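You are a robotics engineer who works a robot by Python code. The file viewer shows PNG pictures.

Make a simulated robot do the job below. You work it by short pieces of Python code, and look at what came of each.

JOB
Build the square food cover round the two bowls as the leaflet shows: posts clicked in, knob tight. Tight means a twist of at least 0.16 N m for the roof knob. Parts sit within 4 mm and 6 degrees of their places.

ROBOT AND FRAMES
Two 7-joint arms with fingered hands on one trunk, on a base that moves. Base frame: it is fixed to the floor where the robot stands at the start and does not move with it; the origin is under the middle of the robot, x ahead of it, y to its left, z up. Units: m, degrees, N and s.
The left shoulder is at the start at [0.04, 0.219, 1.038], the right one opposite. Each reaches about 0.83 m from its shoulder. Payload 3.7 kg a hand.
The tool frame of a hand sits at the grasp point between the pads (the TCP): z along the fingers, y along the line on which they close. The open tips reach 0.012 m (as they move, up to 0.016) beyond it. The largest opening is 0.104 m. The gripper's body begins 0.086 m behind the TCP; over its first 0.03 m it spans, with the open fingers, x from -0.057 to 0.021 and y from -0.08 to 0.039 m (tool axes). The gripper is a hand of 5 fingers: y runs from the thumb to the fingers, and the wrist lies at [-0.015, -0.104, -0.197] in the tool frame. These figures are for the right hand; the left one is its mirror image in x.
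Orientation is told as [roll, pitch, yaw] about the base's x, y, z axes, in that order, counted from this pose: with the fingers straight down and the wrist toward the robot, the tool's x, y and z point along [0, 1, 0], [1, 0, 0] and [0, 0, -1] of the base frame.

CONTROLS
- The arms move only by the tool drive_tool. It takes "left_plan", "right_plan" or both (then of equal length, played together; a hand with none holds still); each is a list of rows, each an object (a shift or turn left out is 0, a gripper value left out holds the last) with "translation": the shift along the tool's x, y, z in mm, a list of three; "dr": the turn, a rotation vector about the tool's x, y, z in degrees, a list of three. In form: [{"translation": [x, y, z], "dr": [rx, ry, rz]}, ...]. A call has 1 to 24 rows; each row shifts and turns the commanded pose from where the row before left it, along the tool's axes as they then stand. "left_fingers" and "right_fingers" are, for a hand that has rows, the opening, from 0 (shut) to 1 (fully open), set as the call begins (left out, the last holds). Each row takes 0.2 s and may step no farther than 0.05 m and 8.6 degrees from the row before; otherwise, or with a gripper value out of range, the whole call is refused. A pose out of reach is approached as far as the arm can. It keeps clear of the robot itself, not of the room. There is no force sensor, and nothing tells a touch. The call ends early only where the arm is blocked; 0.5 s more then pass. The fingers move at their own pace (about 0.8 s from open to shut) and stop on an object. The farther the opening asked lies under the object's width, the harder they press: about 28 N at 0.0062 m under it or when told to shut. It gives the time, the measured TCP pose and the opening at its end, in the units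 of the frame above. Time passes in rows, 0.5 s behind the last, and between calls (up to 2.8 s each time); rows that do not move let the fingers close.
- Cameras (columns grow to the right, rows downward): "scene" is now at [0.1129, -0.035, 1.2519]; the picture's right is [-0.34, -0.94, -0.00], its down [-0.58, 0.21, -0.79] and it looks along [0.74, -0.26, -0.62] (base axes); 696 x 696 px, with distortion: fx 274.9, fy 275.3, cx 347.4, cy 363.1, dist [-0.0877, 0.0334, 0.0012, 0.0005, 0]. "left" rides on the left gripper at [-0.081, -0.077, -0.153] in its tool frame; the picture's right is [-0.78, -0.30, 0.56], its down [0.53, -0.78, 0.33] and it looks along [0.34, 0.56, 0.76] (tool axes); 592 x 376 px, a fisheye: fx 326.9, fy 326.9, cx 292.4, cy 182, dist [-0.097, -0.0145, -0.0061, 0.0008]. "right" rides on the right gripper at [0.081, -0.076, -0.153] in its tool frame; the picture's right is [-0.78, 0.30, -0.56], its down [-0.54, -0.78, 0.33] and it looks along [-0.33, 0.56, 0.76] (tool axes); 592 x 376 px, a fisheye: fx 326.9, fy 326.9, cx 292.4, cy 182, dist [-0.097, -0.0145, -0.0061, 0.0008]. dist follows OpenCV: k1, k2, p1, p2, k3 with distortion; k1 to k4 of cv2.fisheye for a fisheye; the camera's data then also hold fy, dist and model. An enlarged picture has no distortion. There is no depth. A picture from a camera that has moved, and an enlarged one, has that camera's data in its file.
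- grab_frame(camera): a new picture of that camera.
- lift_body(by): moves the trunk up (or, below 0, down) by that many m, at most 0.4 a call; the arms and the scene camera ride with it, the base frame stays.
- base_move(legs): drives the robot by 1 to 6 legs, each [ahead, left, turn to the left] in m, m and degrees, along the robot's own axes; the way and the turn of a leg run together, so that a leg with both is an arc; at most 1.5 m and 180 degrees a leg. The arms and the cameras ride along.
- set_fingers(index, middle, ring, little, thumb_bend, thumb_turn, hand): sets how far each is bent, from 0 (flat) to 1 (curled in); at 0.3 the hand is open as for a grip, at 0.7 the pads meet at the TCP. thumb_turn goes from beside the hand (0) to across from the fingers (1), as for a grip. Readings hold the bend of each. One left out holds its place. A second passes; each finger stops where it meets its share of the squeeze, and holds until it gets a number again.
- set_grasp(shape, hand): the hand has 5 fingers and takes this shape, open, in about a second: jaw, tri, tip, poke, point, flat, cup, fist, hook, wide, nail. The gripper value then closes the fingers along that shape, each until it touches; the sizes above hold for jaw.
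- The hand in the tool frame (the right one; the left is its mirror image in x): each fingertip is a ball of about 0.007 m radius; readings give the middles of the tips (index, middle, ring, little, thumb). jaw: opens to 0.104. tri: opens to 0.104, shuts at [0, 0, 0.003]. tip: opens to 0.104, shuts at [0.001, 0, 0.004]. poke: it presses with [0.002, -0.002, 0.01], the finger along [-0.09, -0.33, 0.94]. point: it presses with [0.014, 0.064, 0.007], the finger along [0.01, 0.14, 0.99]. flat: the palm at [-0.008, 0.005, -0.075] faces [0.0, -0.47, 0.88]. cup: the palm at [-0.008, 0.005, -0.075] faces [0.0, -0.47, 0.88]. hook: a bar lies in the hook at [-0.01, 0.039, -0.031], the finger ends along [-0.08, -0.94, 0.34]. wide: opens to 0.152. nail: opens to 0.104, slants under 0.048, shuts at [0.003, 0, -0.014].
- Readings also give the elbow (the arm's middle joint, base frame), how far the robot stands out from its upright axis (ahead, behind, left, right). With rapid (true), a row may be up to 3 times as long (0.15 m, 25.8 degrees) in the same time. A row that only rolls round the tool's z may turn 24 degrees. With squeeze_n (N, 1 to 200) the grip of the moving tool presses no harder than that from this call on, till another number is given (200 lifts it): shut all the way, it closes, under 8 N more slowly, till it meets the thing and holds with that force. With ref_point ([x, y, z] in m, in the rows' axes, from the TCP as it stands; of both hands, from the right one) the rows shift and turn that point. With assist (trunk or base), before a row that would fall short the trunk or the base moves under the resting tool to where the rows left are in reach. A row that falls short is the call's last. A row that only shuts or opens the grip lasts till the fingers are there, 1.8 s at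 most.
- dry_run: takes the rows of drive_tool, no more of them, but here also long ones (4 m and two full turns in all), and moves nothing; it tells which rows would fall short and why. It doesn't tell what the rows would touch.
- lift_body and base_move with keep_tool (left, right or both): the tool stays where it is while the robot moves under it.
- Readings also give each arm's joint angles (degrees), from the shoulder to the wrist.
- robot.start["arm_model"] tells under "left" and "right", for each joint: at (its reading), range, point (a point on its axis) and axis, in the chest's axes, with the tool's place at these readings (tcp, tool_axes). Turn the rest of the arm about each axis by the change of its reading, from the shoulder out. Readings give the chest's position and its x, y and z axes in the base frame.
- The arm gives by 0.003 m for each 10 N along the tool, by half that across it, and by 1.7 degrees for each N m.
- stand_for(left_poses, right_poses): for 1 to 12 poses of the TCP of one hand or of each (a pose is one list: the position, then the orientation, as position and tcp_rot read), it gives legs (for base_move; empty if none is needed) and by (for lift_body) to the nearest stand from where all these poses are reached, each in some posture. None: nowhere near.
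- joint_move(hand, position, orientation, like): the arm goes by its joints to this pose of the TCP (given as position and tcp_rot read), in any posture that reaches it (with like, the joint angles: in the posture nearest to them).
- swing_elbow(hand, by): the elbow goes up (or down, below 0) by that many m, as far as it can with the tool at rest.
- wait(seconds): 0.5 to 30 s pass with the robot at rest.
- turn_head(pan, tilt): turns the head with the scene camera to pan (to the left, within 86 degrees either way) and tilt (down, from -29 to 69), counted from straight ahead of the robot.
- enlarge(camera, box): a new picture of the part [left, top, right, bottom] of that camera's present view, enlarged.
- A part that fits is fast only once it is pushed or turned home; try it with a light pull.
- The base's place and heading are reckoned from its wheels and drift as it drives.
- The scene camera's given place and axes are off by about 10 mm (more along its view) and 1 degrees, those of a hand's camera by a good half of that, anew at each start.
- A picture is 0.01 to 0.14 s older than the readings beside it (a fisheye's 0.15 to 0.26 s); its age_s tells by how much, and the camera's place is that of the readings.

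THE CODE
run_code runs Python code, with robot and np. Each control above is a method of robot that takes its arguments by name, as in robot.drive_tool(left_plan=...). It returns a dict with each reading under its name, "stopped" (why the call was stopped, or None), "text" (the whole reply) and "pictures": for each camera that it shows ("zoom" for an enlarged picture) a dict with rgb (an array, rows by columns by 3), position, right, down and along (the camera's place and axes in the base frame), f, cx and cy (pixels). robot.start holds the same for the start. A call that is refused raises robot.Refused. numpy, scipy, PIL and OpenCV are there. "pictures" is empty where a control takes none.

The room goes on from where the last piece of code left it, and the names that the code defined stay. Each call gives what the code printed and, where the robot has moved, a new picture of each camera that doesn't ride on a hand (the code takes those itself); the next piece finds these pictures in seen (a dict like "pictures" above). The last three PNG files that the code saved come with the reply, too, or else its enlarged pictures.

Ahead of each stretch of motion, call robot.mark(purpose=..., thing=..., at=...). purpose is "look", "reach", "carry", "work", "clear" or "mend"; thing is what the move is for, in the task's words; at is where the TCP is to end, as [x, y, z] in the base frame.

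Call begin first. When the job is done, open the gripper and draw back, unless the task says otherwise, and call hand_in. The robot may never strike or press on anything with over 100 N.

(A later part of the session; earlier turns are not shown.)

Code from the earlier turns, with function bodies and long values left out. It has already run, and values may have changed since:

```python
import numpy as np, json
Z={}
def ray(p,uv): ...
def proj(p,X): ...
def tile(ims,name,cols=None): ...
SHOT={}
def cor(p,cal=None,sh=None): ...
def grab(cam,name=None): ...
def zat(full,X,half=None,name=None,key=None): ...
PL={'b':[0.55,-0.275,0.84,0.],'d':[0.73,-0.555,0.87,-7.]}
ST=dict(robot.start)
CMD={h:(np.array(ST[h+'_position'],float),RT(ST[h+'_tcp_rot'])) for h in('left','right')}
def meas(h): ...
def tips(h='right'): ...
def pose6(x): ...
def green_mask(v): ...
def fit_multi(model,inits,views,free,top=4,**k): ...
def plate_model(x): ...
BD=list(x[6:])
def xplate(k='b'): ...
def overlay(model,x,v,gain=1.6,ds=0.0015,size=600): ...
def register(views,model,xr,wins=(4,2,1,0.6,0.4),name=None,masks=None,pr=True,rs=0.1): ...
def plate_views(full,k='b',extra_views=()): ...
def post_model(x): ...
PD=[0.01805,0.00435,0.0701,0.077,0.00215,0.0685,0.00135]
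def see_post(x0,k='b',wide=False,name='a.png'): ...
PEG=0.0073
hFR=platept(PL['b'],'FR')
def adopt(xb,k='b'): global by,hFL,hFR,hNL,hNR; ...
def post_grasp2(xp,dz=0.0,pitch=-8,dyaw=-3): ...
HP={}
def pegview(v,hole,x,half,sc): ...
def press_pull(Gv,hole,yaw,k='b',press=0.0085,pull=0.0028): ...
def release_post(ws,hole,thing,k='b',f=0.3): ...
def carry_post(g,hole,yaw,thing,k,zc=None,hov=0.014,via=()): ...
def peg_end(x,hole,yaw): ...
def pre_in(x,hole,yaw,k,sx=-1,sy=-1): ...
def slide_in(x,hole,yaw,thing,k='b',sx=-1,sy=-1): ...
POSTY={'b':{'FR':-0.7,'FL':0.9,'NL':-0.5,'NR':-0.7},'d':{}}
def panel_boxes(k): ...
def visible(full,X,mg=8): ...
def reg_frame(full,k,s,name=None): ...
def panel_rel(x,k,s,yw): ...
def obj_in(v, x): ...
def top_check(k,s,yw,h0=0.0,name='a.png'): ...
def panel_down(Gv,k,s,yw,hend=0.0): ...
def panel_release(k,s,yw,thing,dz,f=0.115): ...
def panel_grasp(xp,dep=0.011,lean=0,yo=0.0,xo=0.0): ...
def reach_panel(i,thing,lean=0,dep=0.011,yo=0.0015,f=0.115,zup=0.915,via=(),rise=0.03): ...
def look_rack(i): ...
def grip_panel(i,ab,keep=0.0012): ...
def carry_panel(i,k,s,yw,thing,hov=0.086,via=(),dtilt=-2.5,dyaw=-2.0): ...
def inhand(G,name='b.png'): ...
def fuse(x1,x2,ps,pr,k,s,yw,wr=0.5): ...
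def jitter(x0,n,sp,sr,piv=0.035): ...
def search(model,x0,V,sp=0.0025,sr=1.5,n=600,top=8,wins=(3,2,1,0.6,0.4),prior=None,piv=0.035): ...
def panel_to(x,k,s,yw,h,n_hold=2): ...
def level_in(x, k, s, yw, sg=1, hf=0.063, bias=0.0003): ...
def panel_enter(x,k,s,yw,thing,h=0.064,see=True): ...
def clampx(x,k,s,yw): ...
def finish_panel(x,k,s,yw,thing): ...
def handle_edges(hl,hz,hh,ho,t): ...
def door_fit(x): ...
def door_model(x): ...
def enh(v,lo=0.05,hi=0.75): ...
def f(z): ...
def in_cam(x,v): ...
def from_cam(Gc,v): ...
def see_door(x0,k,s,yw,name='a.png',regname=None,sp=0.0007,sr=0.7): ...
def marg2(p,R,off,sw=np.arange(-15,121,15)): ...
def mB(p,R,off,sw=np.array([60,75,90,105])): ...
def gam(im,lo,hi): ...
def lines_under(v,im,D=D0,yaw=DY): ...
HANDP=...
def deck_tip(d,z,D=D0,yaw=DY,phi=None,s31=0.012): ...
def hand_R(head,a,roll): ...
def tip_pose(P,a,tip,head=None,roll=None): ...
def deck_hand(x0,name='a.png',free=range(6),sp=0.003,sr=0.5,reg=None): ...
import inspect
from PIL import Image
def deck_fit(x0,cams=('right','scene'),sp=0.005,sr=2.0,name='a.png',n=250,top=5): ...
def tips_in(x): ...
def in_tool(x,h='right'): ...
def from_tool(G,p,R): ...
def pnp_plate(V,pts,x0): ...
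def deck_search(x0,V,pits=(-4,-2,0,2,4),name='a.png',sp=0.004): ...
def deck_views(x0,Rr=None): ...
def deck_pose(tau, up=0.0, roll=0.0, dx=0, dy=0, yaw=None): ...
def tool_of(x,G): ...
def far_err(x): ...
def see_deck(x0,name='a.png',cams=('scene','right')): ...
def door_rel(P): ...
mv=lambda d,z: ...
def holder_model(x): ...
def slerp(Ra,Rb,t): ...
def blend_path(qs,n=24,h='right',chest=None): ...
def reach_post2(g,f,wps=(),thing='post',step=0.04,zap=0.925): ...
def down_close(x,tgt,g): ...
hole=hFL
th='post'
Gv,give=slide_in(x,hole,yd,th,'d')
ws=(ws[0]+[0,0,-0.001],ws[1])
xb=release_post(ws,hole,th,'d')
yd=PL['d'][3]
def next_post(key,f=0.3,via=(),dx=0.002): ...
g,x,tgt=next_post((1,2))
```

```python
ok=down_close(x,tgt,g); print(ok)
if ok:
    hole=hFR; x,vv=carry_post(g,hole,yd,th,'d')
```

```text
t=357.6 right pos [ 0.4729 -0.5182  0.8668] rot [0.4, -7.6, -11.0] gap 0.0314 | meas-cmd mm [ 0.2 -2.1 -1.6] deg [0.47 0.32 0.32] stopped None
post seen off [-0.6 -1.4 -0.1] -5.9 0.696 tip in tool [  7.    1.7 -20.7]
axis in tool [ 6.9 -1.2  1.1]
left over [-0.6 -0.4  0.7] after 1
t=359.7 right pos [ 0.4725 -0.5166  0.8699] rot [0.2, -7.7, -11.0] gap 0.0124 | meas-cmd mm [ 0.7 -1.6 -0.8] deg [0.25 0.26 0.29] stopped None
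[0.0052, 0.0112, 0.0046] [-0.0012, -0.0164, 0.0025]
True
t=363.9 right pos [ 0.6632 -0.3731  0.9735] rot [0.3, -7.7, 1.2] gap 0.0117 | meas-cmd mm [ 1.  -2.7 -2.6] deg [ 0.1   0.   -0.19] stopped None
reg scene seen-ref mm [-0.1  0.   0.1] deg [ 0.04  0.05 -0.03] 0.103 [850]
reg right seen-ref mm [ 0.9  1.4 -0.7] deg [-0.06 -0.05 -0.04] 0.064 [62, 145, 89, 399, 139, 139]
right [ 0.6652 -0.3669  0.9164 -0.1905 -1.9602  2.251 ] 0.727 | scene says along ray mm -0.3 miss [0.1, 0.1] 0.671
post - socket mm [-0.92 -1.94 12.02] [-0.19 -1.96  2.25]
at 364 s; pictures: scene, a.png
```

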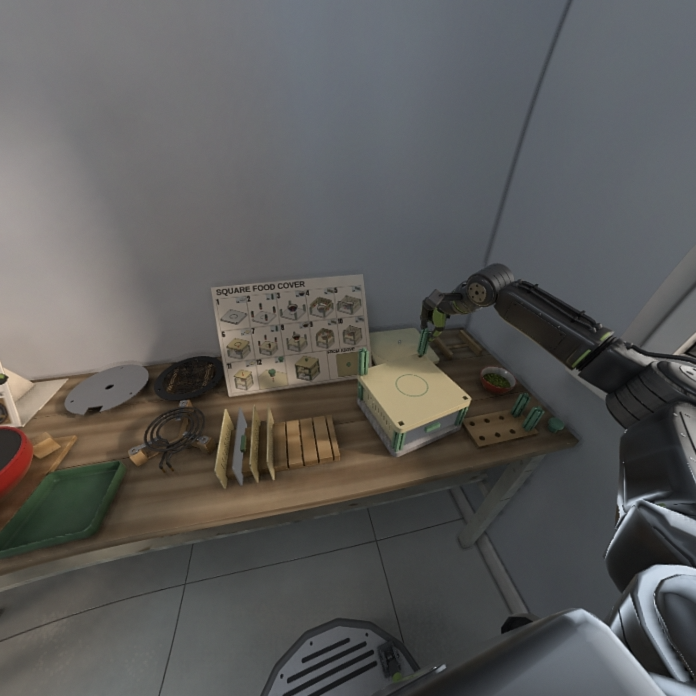

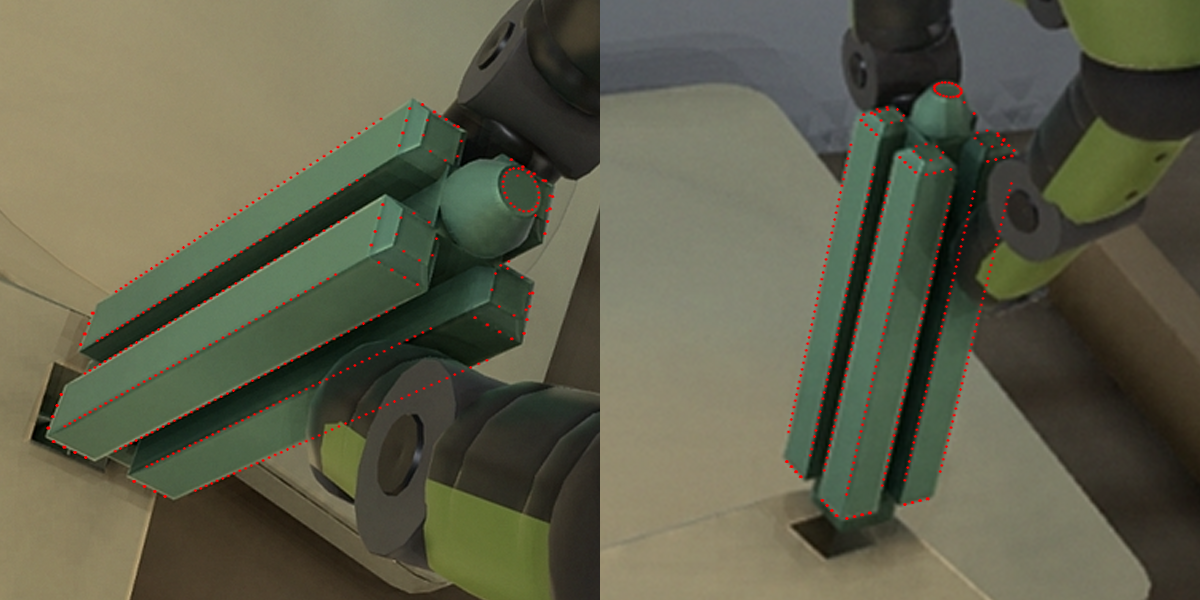

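```python
x,vv=pre_in(x,hole,yd,'d'); print(ST['right_fingertips'][0],ST['right_fingertips'][4])
```

```text
t=365.0 right pos [ 0.6646 -0.3721  0.9734] rot [2.9, -8.1, 5.1] gap 0.0117 | meas-cmd mm [ 0.6 -1.6 -0.8] deg [ 0.19 -0.09  0.09] stopped None
reg scene seen-ref mm [ 0.  -0.   0.1] deg [ 0.03  0.04 -0.02] 0.097 [854]
reg right seen-ref mm [ 1.8  1.7 -1.4] deg [ 0.15 -0.04  0.11] 0.063 [67, 148, 95, 414, 146, 142]
right [ 0.6668 -0.3656  0.9163  2.106  -2.3704  6.4894] 0.735 | scene says along ray mm 0.4 miss [0.2, 0.2] 0.697
peg end mm [ 1.17 -0.63  4.1 ] lean deg [-2.36 -2.12] yaw off 0.35
[0.0015, 0.0117, 0.0042] [0.0012, -0.0153, 0.002]
at 365 s; pictures: scene, a.png
```

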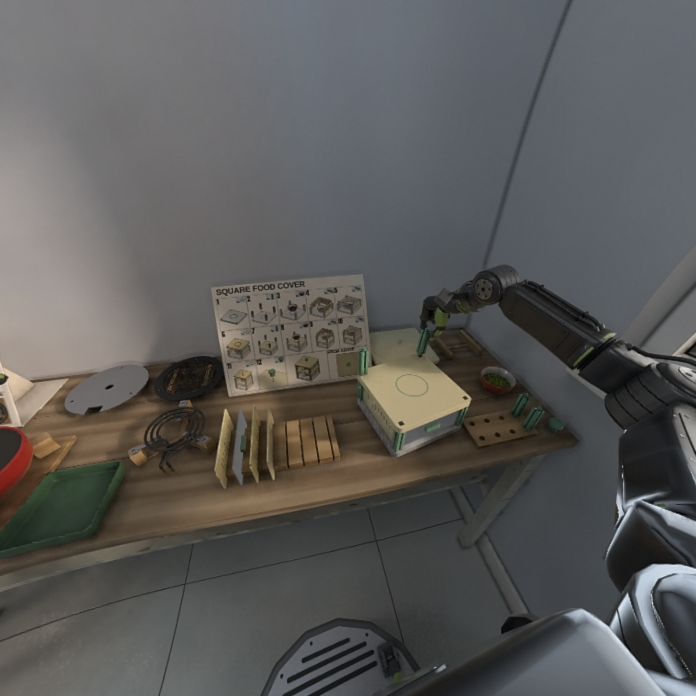

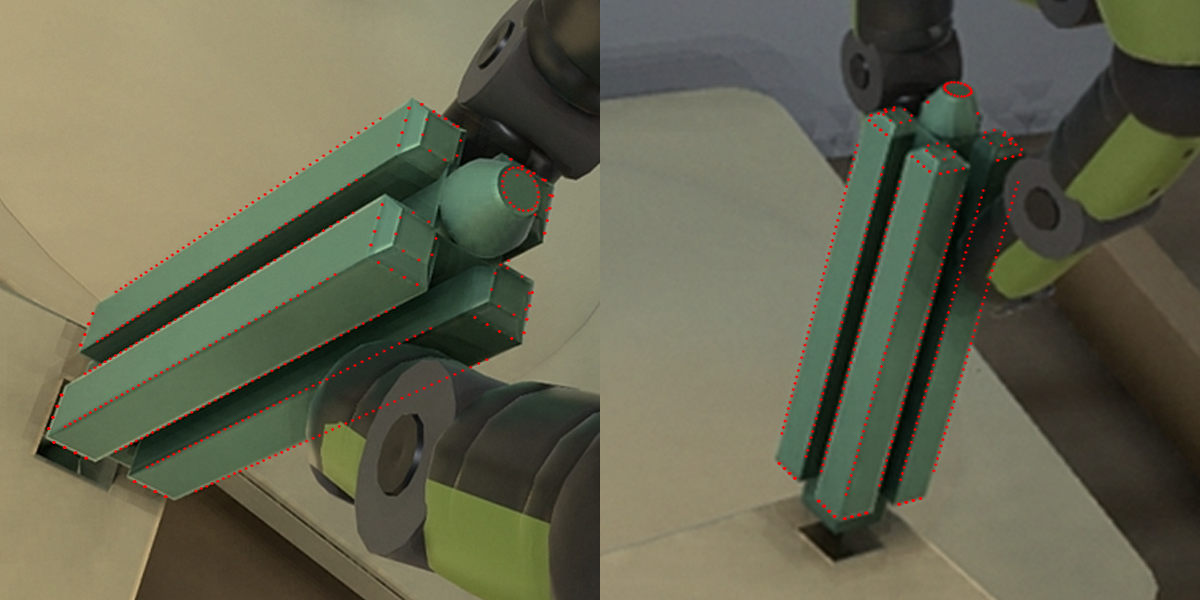

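```python
Gv,give=slide_in(x,hole,yd,th,'d')
x0=np.r_[hole+[0,0,PEG-0.0045],0,0,yd]; x,vv=see_post(x0,'d',wide=True); e=peg_end(x,hole,yd)
```

```text
t=366.9 right pos [ 0.664  -0.3696  0.9653] rot [0.8, -5.5, 4.9] gap 0.0117 | meas-cmd mm [-1.  -2.2 -0.5] deg [0.24 0.2  0.02] stopped None
give [-1.7 -0.6  0.3]
reg scene seen-ref mm [-0.3 -0.1  0.1] deg [ 0.03  0.02 -0.06] 0.092 [836]
reg right seen-ref mm [ 0.8 -0.  -0.7] deg [-0.31  0.1  -0.12] 0.059 [63, 128, 78, 382, 131, 127]
right [ 0.6656 -0.3646  0.9078 -0.6207 -0.407   6.2741] 0.728 | scene says along ray mm 0.4 miss [0.2, 0.2] 0.573
peg end mm [-0.17  0.11 -4.33] lean deg [-0.41  0.62] yaw off 0.14
at 367 s; pictures: scene, a.png
```

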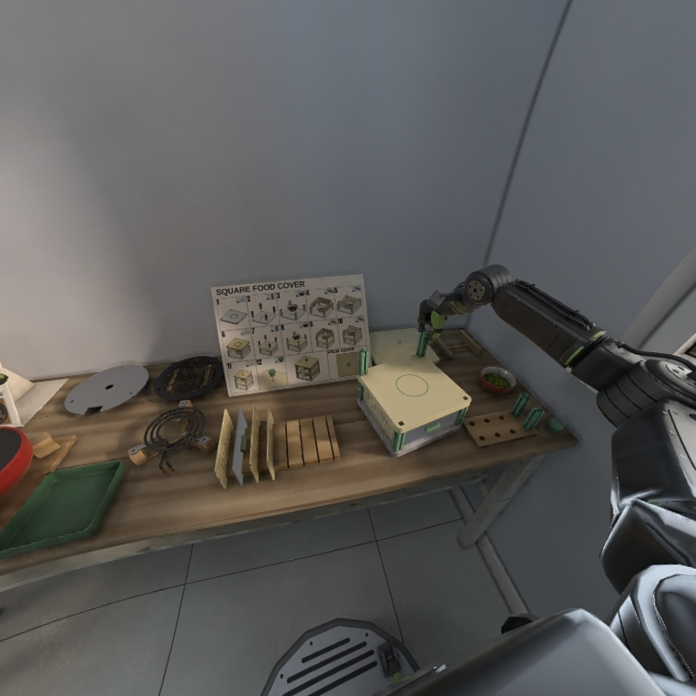

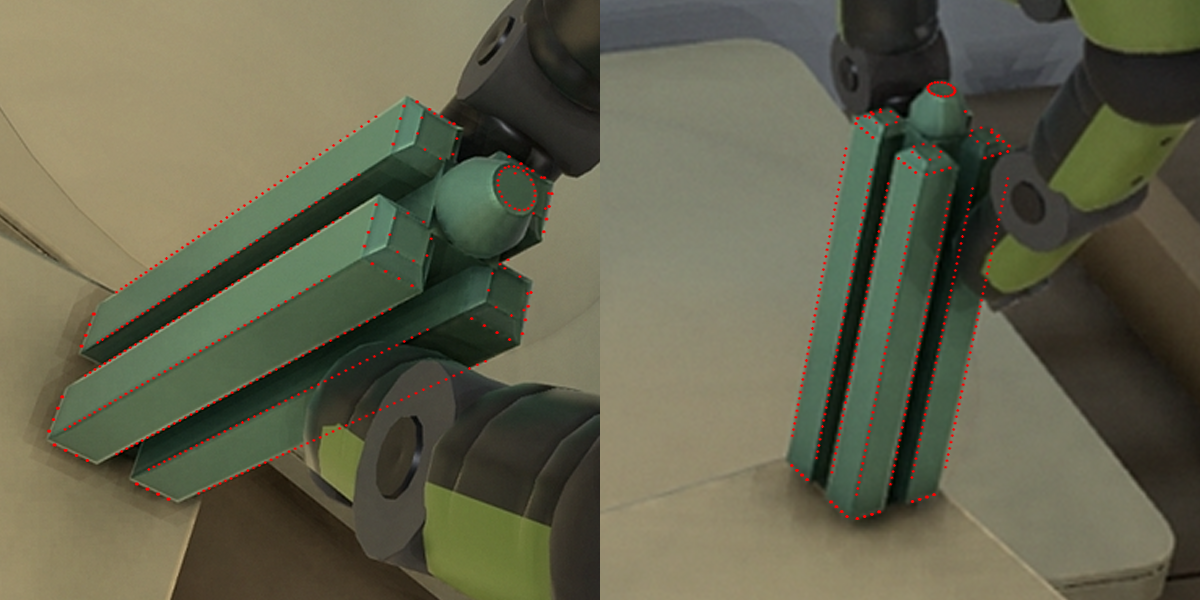

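```python
ws=press_pull(Gv,hole,yd,'d')
```

```text
t=367.9 right pos [ 0.6659 -0.3685  0.96  ] rot [0.6, -5.9, 4.9] gap 0.012 | meas-cmd mm [ 1.6 -1.5  5.5] deg [ 0.08 -0.22  0.01] stopped None
give [2.6 0.7 6. ]
plate moved [-0.4  0.1 -0. ] [ 0.05  0.03 -0.08] 0.099
scene off mm [-0.01 -0.01 -0.05] [ 0.06 -0.18  5.68] 0.703
t=369.0 right pos [ 0.667  -0.3687  0.9641] rot [0.7, -5.4, 4.9] gap 0.012 | meas-cmd mm [ 1.9 -1.4 -1.7] deg [0.13 0.29 0.01] stopped None
plate [-0.1  0.2  1.3] [-0.76  0.06  0.04] 0.116 socket moved [-0.1  0.2  2.4]
post-socket [ 0.   -0.    0.08] [-0.87 -0.16  5.7 ] 0.687
at 369 s; pictures: scene, b.png, a.png
```

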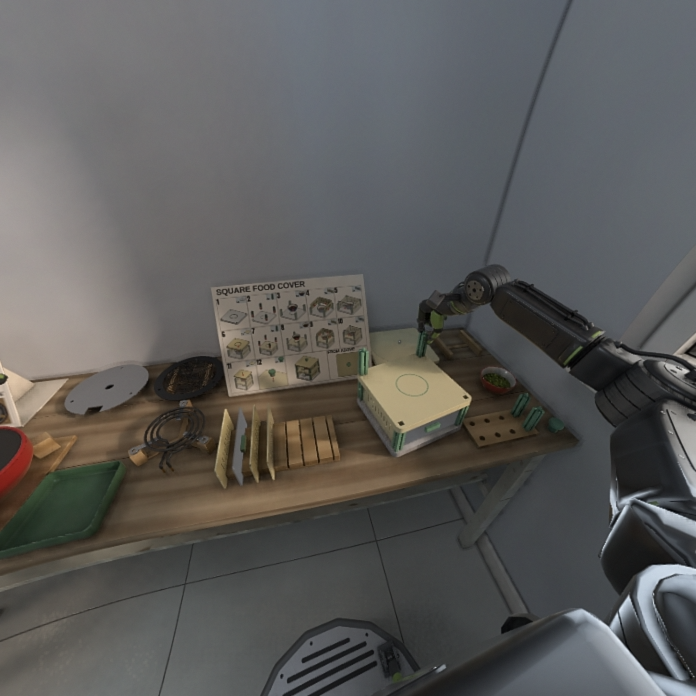

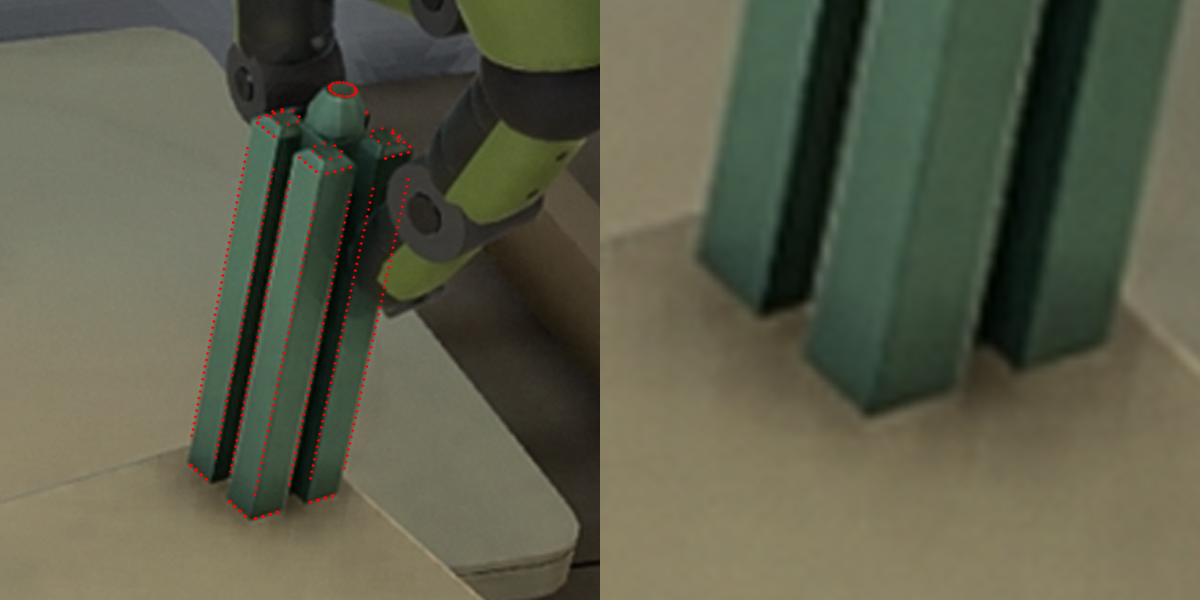

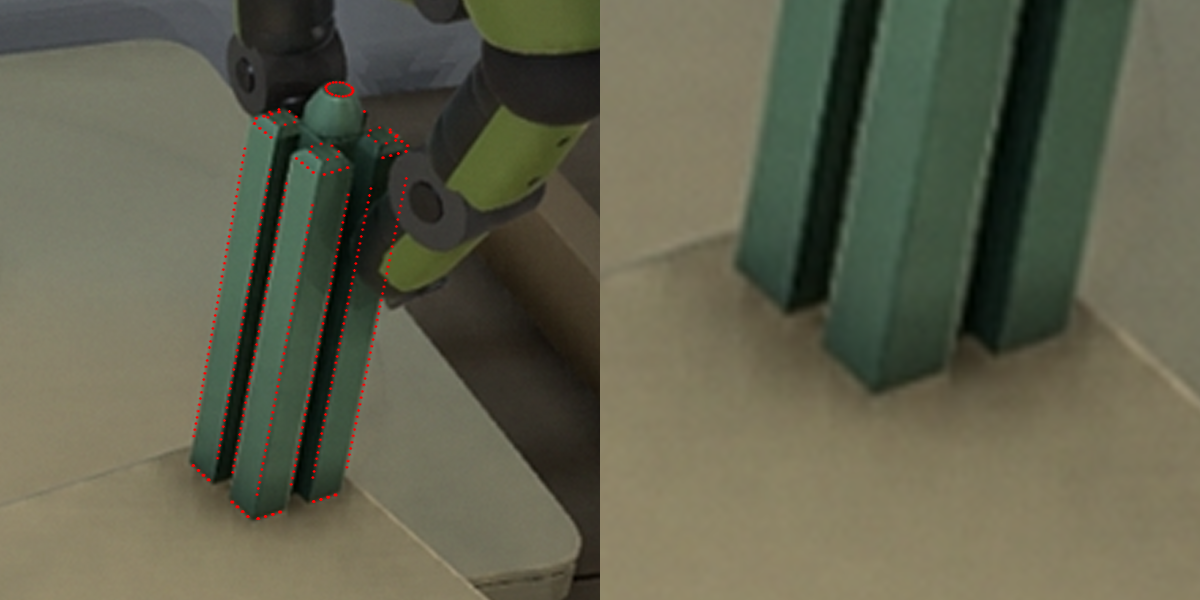

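```python
ws=(ws[0]+[-0.0008,0,-0.0007],ws[1]); xb=release_post(ws,hole,th,'d',f=0.27); print(xb[:6])
```

```text
t=371.2 right pos [ 0.6661 -0.3682  0.9614] rot [0.7, -5.5, 4.8] gap 0.0273 | meas-cmd mm [ 1.8 -0.9 -0.6] deg [ 0.14  0.19 -0.08] stopped None
[0.0001, 0.022, 0.0037] [-0.0007, -0.0221, 0.0037]
plate moved [-0.8 -0.1] -0.14 0.098 0.826
[ 0.5694 -0.2878  0.9046  0.      0.      5.9958]
at 371 s; pictures: scene, a.png
```

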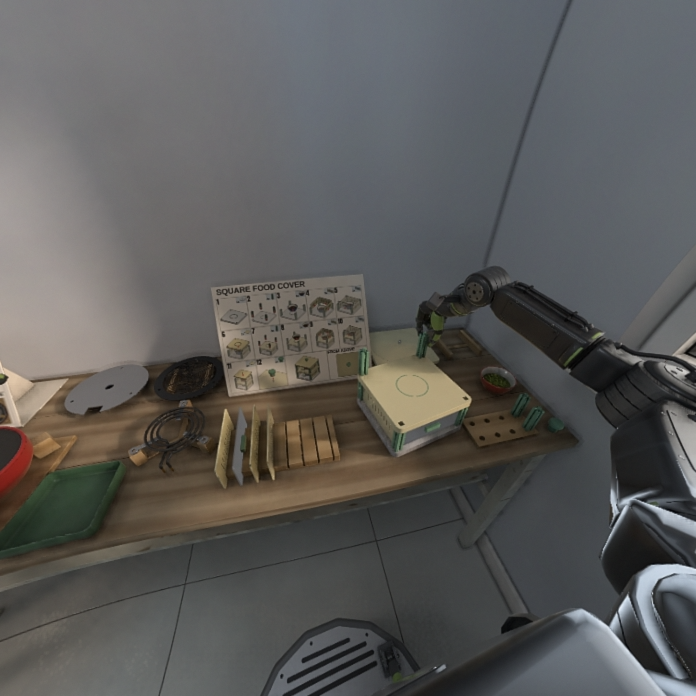

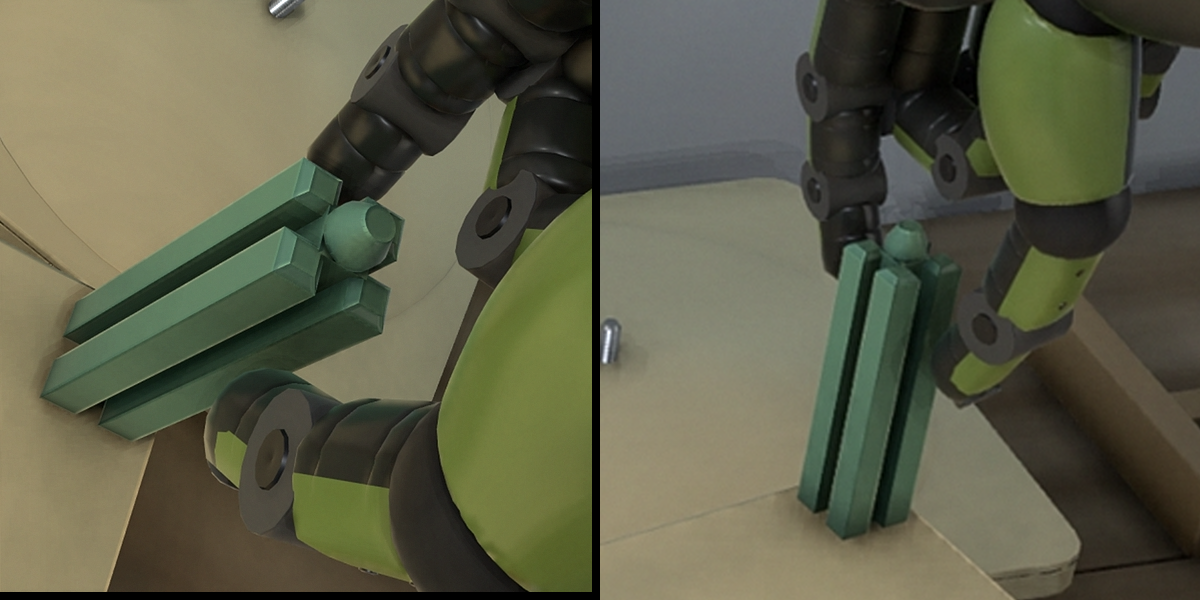

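```python
adopt(xb,'d'); yd=PL['d'][3]; POSTY['d']['FR']=-0.4
g,x,tgt=next_post((0,3),f=0.27); print(ST['right_elbow'],ST['right_joint angles'])
```

```text
t=375.1 right pos [ 0.4208 -0.5536  0.9057] rot [0.3, -8.1, -11.4] gap 0.0273 | meas-cmd mm [-0.1 -1.6 -0.3] deg [ 0.27 -0.16 -0.1 ] stopped None
post seen off [ 1.  -0.1 -0.4] -6.0 0.646 tip in tool [ 5.2  0.8 18.2]
lateral error mm [-3.2  1.2 36.4]
[0.0116, -0.4837, 1.1635] [67.8, 109.5, -83.1, 101.9, 89.5, -29.7, 6.9]
at 375 s; pictures: scene, a.png
```

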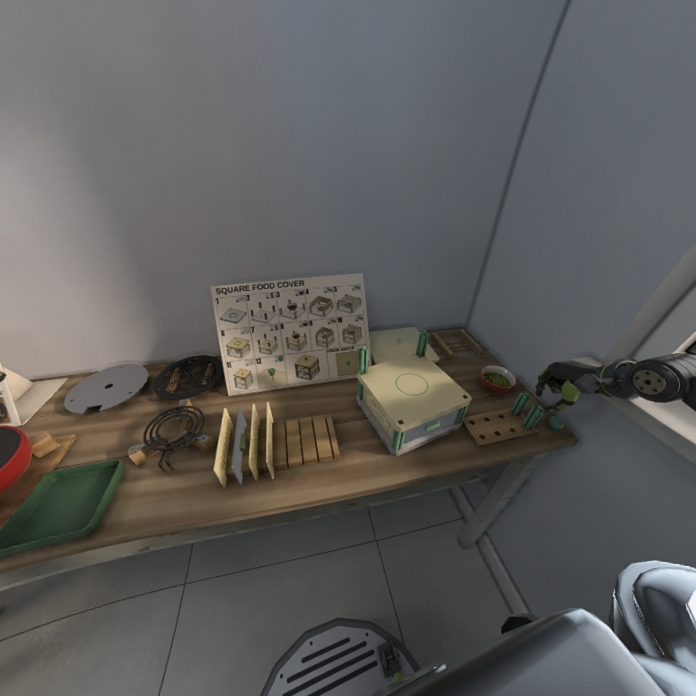

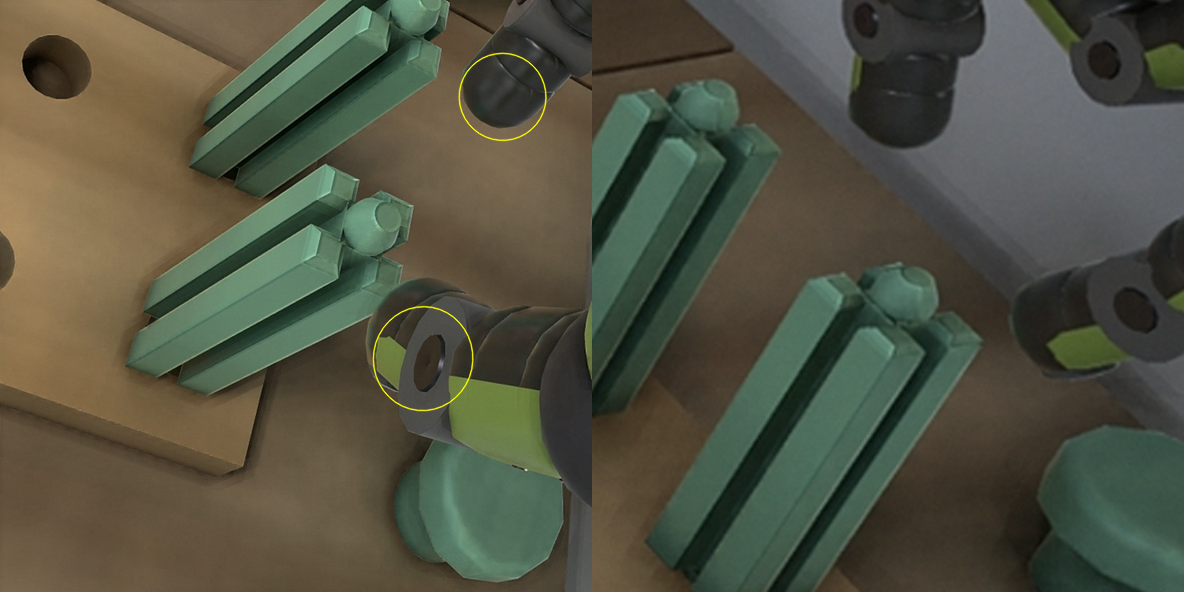

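```python
Rr=grab('right'); SHOT.pop(Rr['shot'],None); Z['knob_h1']=zat(Rr,np.array([0.40,-0.616,0.815]),49)
S=grab('scene'); zs=zat(S,np.array([0.44,-0.61,0.97]),58); zh=Z['knob_hi']
Image.fromarray(np.clip(Rr['rgb']*1.3,0,255).astype(np.uint8)).resize((1184,752)).save('b.png')
tile([gam(zs['rgb'],0,0.8),gam(zh['rgb'],0,0.8)],'a.png'); Image.fromarray(gam(Z['knob_h1']['rgb'],0,0.6)).save('c.png')
```

```text
at 375 s; pictures: b.png, a.png, c.png
```

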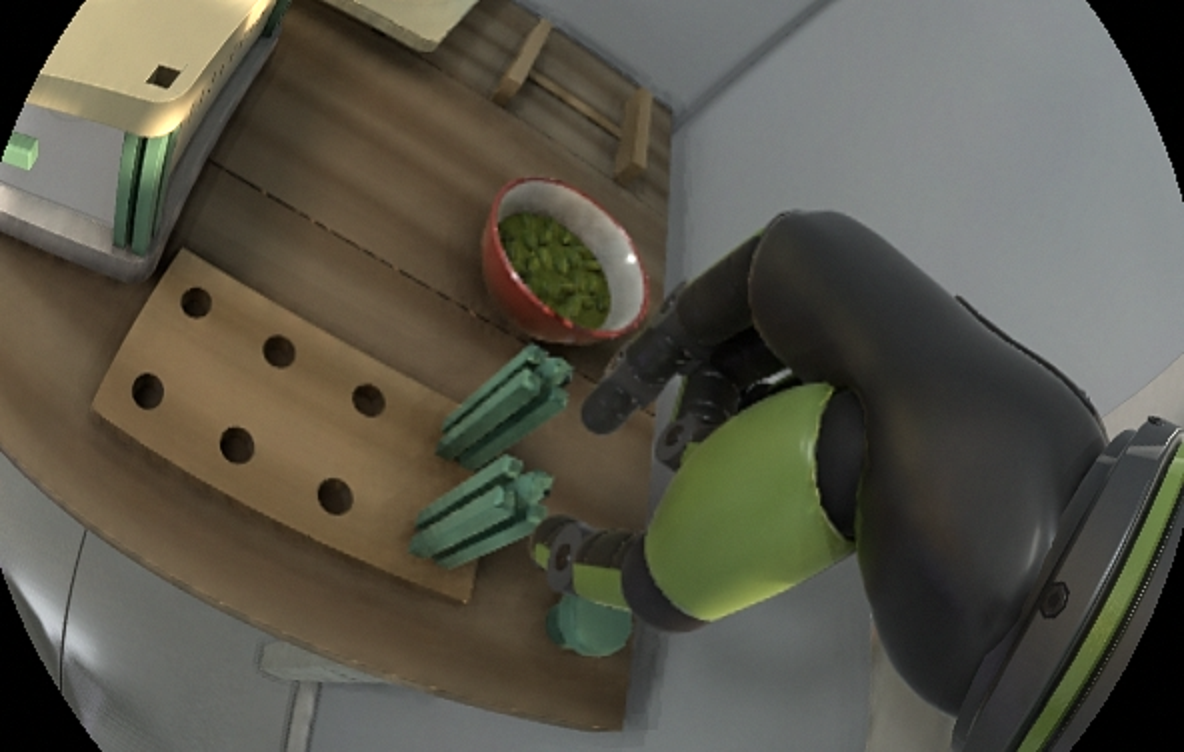

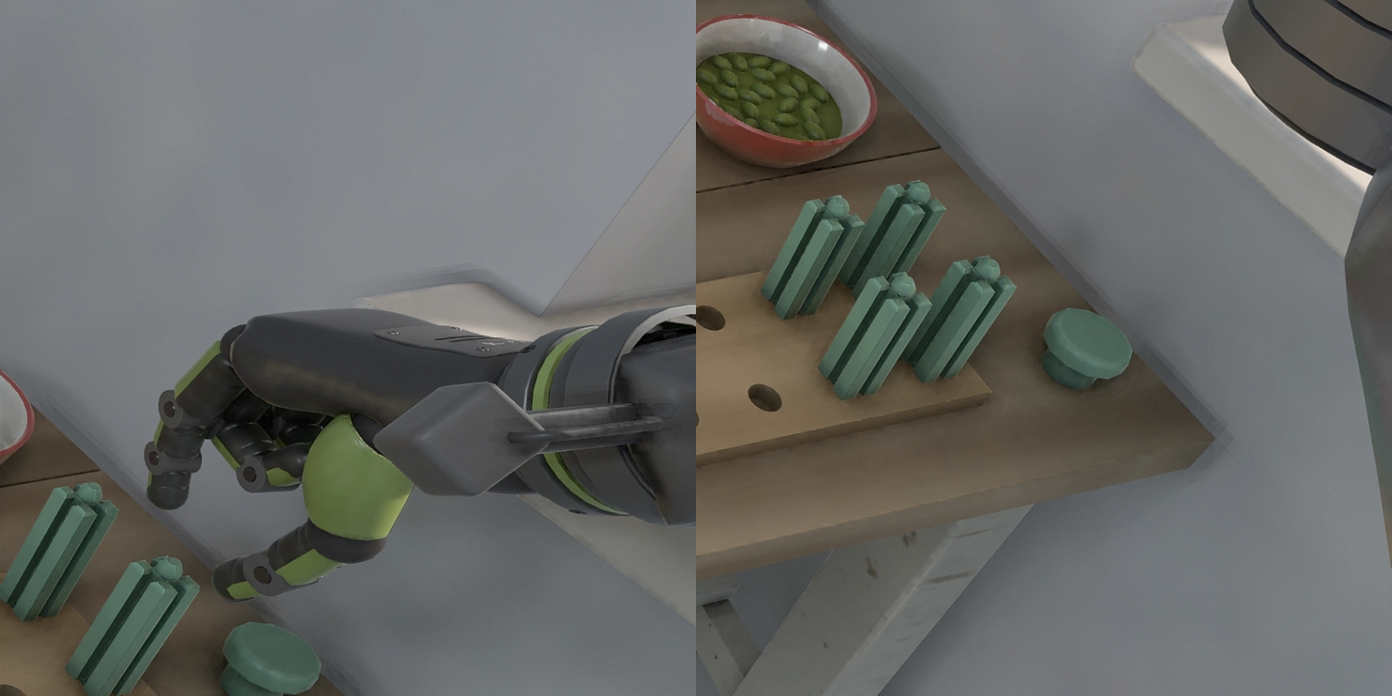

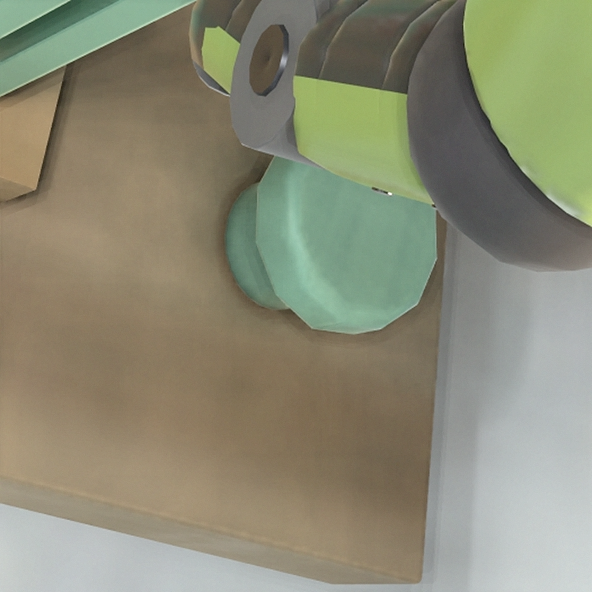

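```python
def tri2(obs):
    A=np.zeros((3,3));b=np.zeros(3);rs=[]
    for v,uv in obs:
        o,d=ray(cor(v),np.array(uv,float)); d=d/np.linalg.norm(d); M=np.eye(3)-np.outer(d,d); A+=M;b+=M@o; rs.append((o,M))
    X=np.linalg.solve(A,b); return X,[round(float(np.linalg.norm(M@(X-o)))*1e3,1) for o,M in rs]
X,res=tri2([(zs,(358,299)),(zh,(1160-696,23))]); print('sill top corner',X,res)
wn=np.array([0.109,0.994,0]); w0=np.array([0.3531,-0.6555,0])
def on_wall(v,uv,off=0.0):
    o,d=ray(cor(v),np.array(uv,float)); return o+d*((w0+wn*off-o)@wn)/(d@wn)
print('wall-side corner',on_wall(zs,(472,283),-0.003),'dist of front corner from wall',(X-w0)@wn)
for nm,v,uv in [('bottom corner',zh,(1133-696,65)),('bottom near',zh,(1345-696,255)),('top near',zh,(1370-696,176))]: print(nm,on_wall(v,uv,(X-w0)@wn))
p,R=meas('right'); P=tgt+HANDP@R.T; print(np.c_[P,(P-w0)@wn].round(3))
```

```text
sill top corner [ 0.458  -0.6331  0.9773] [0.1, 0.1]
wall-side corner [ 0.4431 -0.6684  0.9875] dist of front corner from wall 0.03369842058812076
bottom corner [ 0.4577 -0.6331  0.9514]
bottom near [ 0.3519 -0.6215  0.9505]
top near [ 0.3627 -0.6227  0.9853]
[[ 0.482 -0.626  0.868  0.044]
 [ 0.348 -0.599  0.849  0.056]
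 [ 0.458 -0.621  0.936  0.046]
 [ 0.434 -0.617  0.989  0.047]
 [ 0.319 -0.593  0.973  0.058]
 [ 0.338 -0.597  0.909  0.057]
 [ 0.498 -0.545  0.868  0.125]
 [ 0.364 -0.518  0.849  0.138]
 [ 0.474 -0.541  0.937  0.127]
 [ 0.45  -0.536  0.99   0.129]
 [ 0.335 -0.513  0.973  0.14 ]
 [ 0.354 -0.516  0.909  0.138]
 [ 0.344 -0.438  1.017  0.216]
 [ 0.361 -0.471  0.995  0.184]]
at 375 s; pictures: none, as the robot has not moved
```

```python
SILL=X.copy()
ok=down_close(x,tgt+[0,0.0008,0],g); print(ok)
Rr=grab('right'); SHOT.pop(Rr['shot'],None); Z['knob_h2']=zat(Rr,np.array([0.40,-0.616,0.815]),49)
if ok:
    hole=hNL; x,vv=carry_post(g,hole,yd,th,'d',zc=0.995,via=[(np.array([0.46,-0.40,0.995]),post_grasp2(np.r_[0,0,0,0,0,0],dyaw=-5)[1])]); print(ST['right_joint angles'])
```

```text
t=376.4 right pos [ 0.4245 -0.5538  0.8684] rot [0.3, -8.1, -11.4] gap 0.0273 | meas-cmd mm [ 0.4 -1.3 -0.1] deg [ 0.27 -0.16 -0.1 ] stopped None
post seen off [-1.2 -0.3  0.2] -5.8 0.644 tip in tool [  4.4   1.4 -19.6]
axis in tool [ 4.3 -1.7  2.2]
left over [ 0.3  0.  -1.2] after 1
t=378.5 right pos [ 0.423  -0.5555  0.8681] rot [0.3, -8.1, -11.4] gap 0.0126 | meas-cmd mm [ 0.5 -1.7 -1.5] deg [ 0.27 -0.16 -0.1 ] stopped None
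[0.001, 0.011, 0.0038] [-0.0002, -0.0159, 0.0023]
True
t=383.4 right pos [ 0.4703 -0.2166  0.9778] rot [0.6, -7.9, 1.0] gap 0.0104 | meas-cmd mm [ 0.4 -0.6  1.7] deg [0.29 0.2  0.18] stopped None
reg scene seen-ref mm [-0.  -0.2 -0.3] deg [ 0.05  0.18 -0.05] 0.225 [638]
reg right seen-ref mm [-0.6  0.5 -1.6] deg [ 0.14 -0.02  0.15] 0.105 [258, 166, 68, 173, 166]
right [ 0.4716 -0.2101  0.9158  3.1392 -0.7052  2.6896] 0.324 | scene says along ray mm -3.0 miss [0.3, 0.3] 0.286
post - socket mm [-3.28  1.12 13.39] [ 3.14 -0.71  2.69]
[71.9, 75.9, -63.3, 138.3, 55.0, -76.5, 62.3]
at 383 s; pictures: scene, a.png
```

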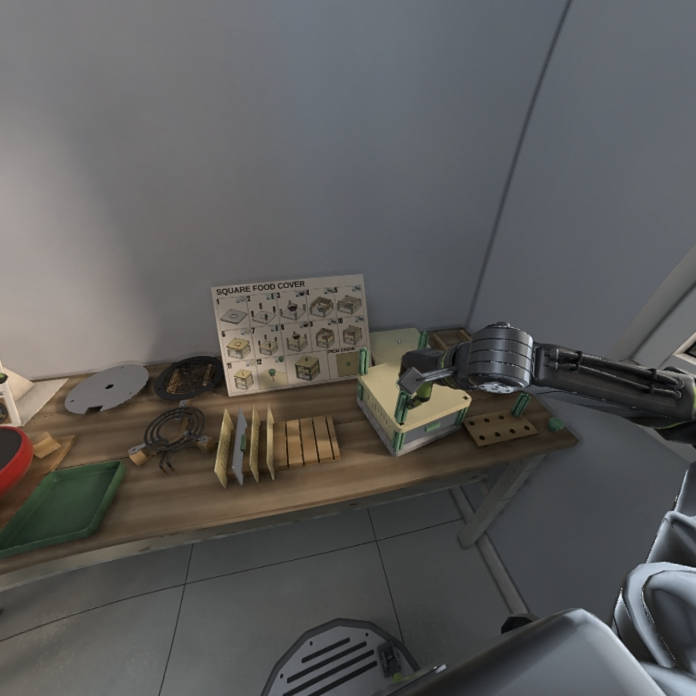

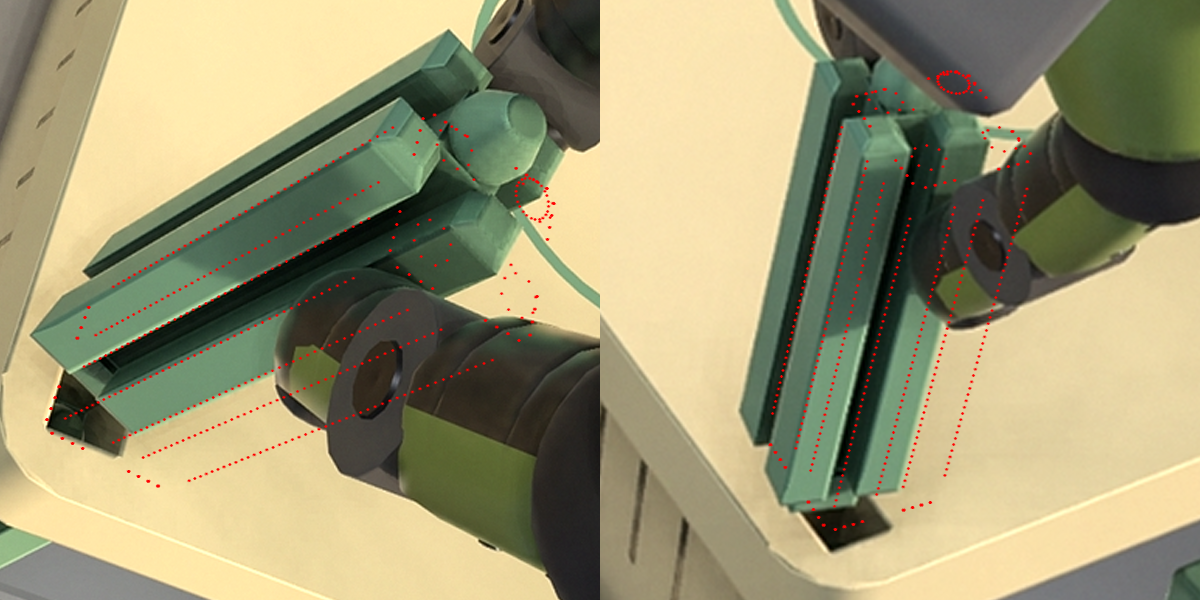

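```python
print(ST['right_fingertips'][0],ST['right_fingertips'][4])
best=None
for yw in (-24,-18,-12,-6):
    x0=np.r_[hole+[0.002,0.003,0.016],0,0,yw,PD]
    y,info=search(post_model,x0,vv[:2],sp=0.003,sr=2.0,n=300,top=4)
    print(yw,((y[:3]-hole)*1e3).round(1),y[3:6].round(1),info['score'])
    if best is None or info['score']>best[0]: best=(info['score'],y)
x=best[1]; tile([overlay(post_model,x,v,1.2) for v in vv[:2]],'a.png')
Ro,t=pose6(x); print('tips in post frame',((tips()[[0,4]]-t)@Ro*1e3).round(1))
```

```text
[0.003, 0.0131, 0.0048] [0.0056, -0.0145, 0.0019]
-24 [-1.5  6.1 20.2] [  2.2  -0.8 -25.3] 0.434
-18 [ 3.3  5.  13.5] [  3.3   1.1 -14.9] 0.551
-12 [ 1.7  5.8 16.8] [  3.   -0.2 -15. ] 0.573
-6 [ 2.9  3.9 12.2] [ 3.6  1.2 -6.5] 0.5
tips in post frame [[ 10.6  -3.4  53.7]
 [-16.8  -8.6  53.2]]
at 383 s; pictures: a.png
```

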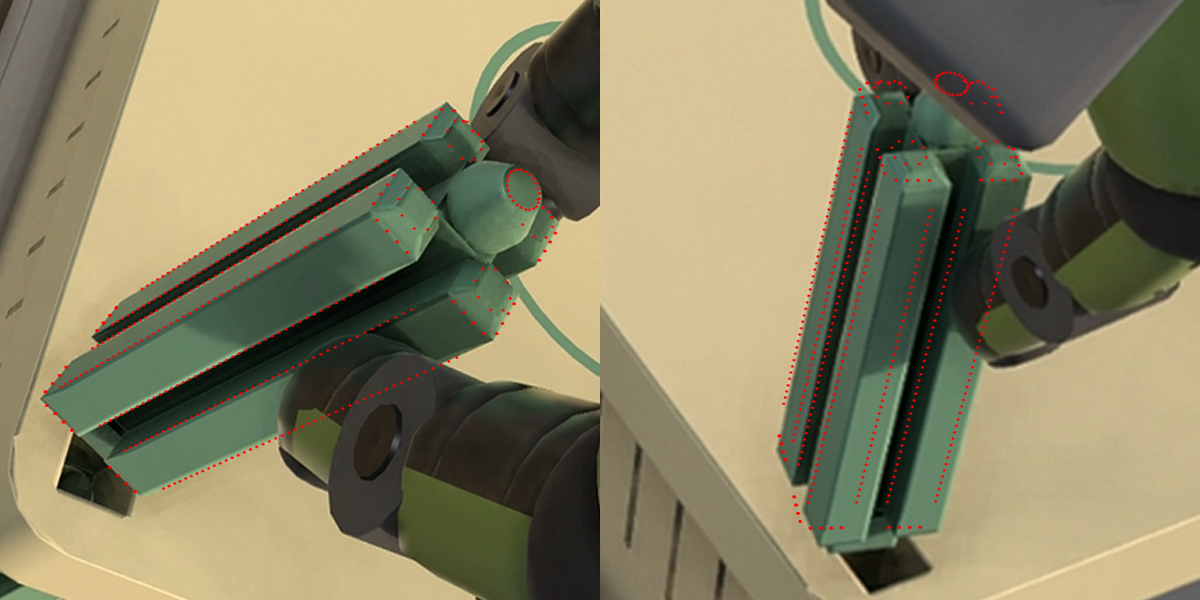

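```python
def see_post2(x0,k='d',scene=True,name='a.png',sp=0.002,sr=1.5,G=None):
    x0=np.r_[x0[:6],PD]; Rr=grab('right'); Ro,t=pose6(x0)
    register(plate_views(Rr,k),plate_model,xplate(k)[:6].tolist()+BD if False else xplate(k),wins=(4,2,1,0.6,0.4))
    pr=zat(Rr,t+Ro@[0,0,0.03],76); V=[pr]
    if scene:
        S=grab('scene'); SHOT.pop(S['shot'],None); V.append(zat(S,t+Ro@[0,0,0.025]))
    x,info=search(post_model,x0,[pr],sp=sp,sr=sr,n=300,top=5); print('hand cam',((x[:3]-hole)*1e3).round(2),x[3:6].round(2),info['score'])
    if scene:
        d=x[:3]+[0,0,0.035]-cor(pr)['position']; d/=np.linalg.norm(d)
        x,info=fit_multi(post_model,[x+np.r_[d*s,np.zeros(len(x)-3)] for s in np.arange(-.004,.0041,.0005)],V,range(6),wins=(0.8,0.6,0.4),top=4,masks=[None,green_mask(V[1])]); print('both',((x[:3]-hole)*1e3).round(2),x[3:6].round(2),info['score'],info['med'])
    tile([overlay(post_model,x,v,1.2) for v in V],name); return x,V
x,vv=see_post2(x); print(ST['right_finger_gap'])
GCp=in_cam(x,vv[0]); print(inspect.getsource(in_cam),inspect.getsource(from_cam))
```

```text
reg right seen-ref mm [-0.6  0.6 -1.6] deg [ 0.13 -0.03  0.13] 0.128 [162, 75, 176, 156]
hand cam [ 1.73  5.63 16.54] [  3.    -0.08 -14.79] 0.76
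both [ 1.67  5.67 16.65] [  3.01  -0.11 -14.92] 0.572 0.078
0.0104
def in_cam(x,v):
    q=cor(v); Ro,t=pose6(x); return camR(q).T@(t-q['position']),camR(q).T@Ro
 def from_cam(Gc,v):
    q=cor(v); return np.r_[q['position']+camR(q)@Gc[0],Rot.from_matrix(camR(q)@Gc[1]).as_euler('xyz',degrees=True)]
at 383 s; pictures: a.png
```

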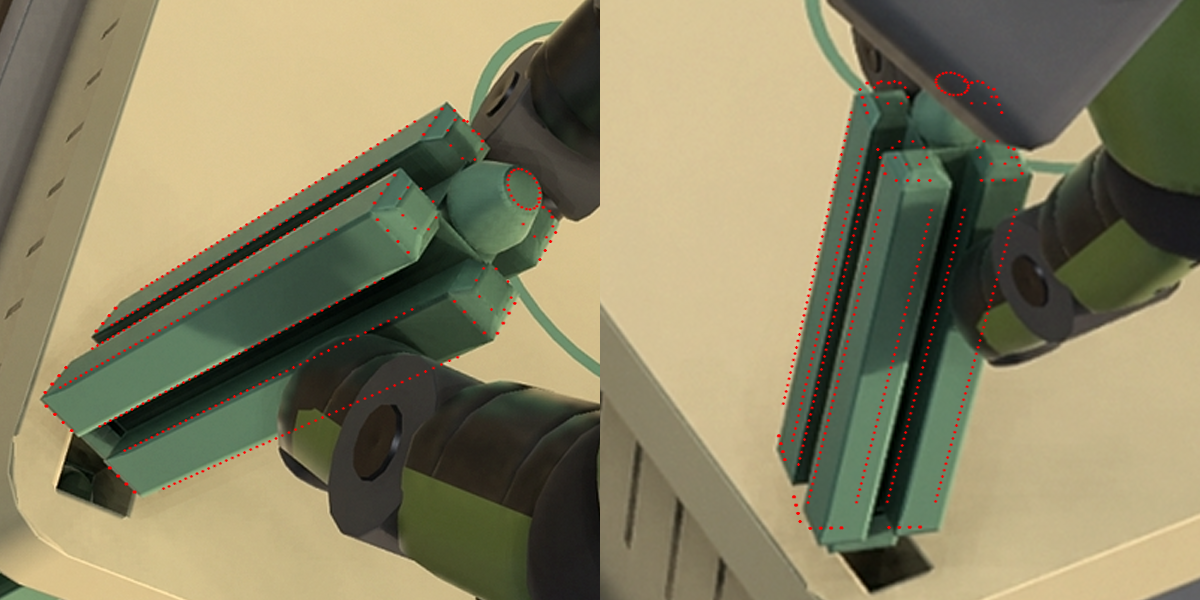

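```python
def cross_rays(xh,V,name='a.png'):
    pr,ps=V; Ro,t=pose6(xh); q=cor(ps); m=t+Ro@[0,0,0.03]; d=m-q['position']; d/=np.linalg.norm(d); a=np.cross(d,[0,0,1.]); a/=np.linalg.norm(a); b=np.cross(d,a)
    inits=[xh+np.r_[a*i+b*j,np.zeros(len(xh)-3)] for i in np.arange(-.004,.0041,.0005) for j in np.arange(-.004,.0041,.0005)]
    y,info=fit_multi(post_model,inits,[ps],[0,1,2],wins=(0.6,0.4),top=4,prior=lambda z:[((z[:3]-xh[:3])@d)/0.0001],masks=[green_mask(ps)])
    X,res=tri2([(pr,proj(cor(pr),m)),(ps,proj(q,y[:3]+Ro@[0,0,0.03]))]); x=xh.copy(); x[:3]=X-Ro@[0,0,0.03]
    print('scene shift',((y[:3]-xh[:3])*1e3).round(1),info['score'],'crossed',((x[:3]-hole)*1e3).round(2),res); tile([overlay(post_model,x,v,1.2) for v in V],name); return x
xh_=x.copy(); xc=cross_rays(xh_,vv)
```

```text
scene shift [-1.3 -0.9 -0.6] 0.501 crossed [ 3.38  3.66 13.02] [0.8, 0.8]
at 383 s; pictures: a.png
```

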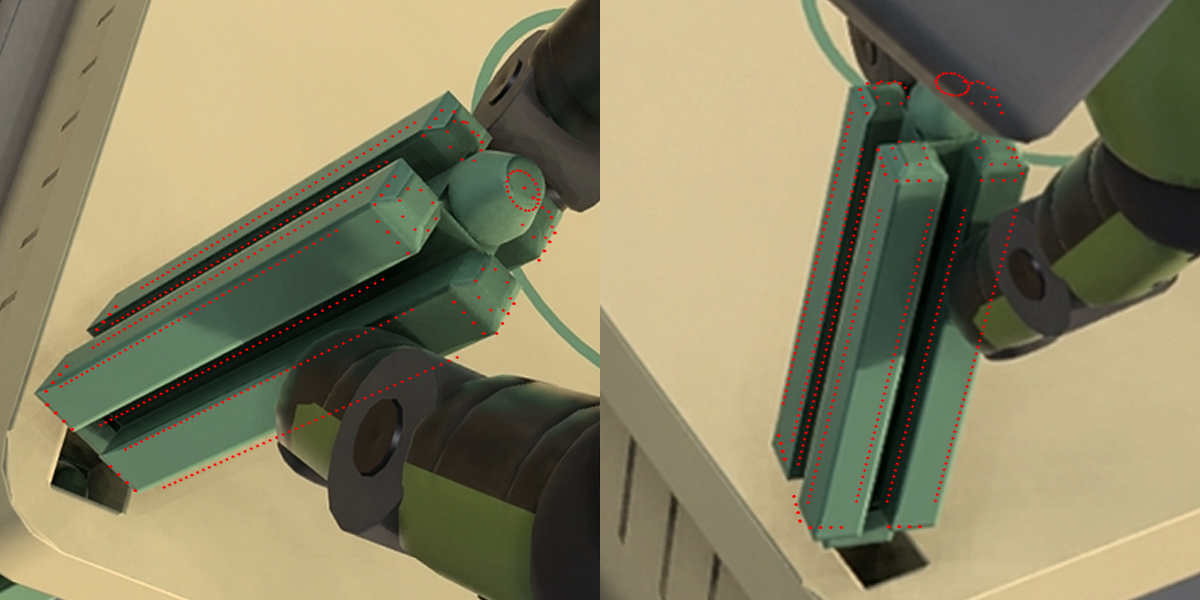

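```python
tile([pegview(vv[0],hole,xh_,90,3.3),pegview(vv[1],hole,xh_,50,6)],'a.png')
print(ST['chest position'],ST['chest axes'])
```

```text
[0.0519, 0.0412, 1.1313] [[1.0, -0.0004, -0.0008], [0.0004, 1.0, -0.0001], [0.0008, 0.0001, 1.0]]
at 383 s; pictures: a.png
```

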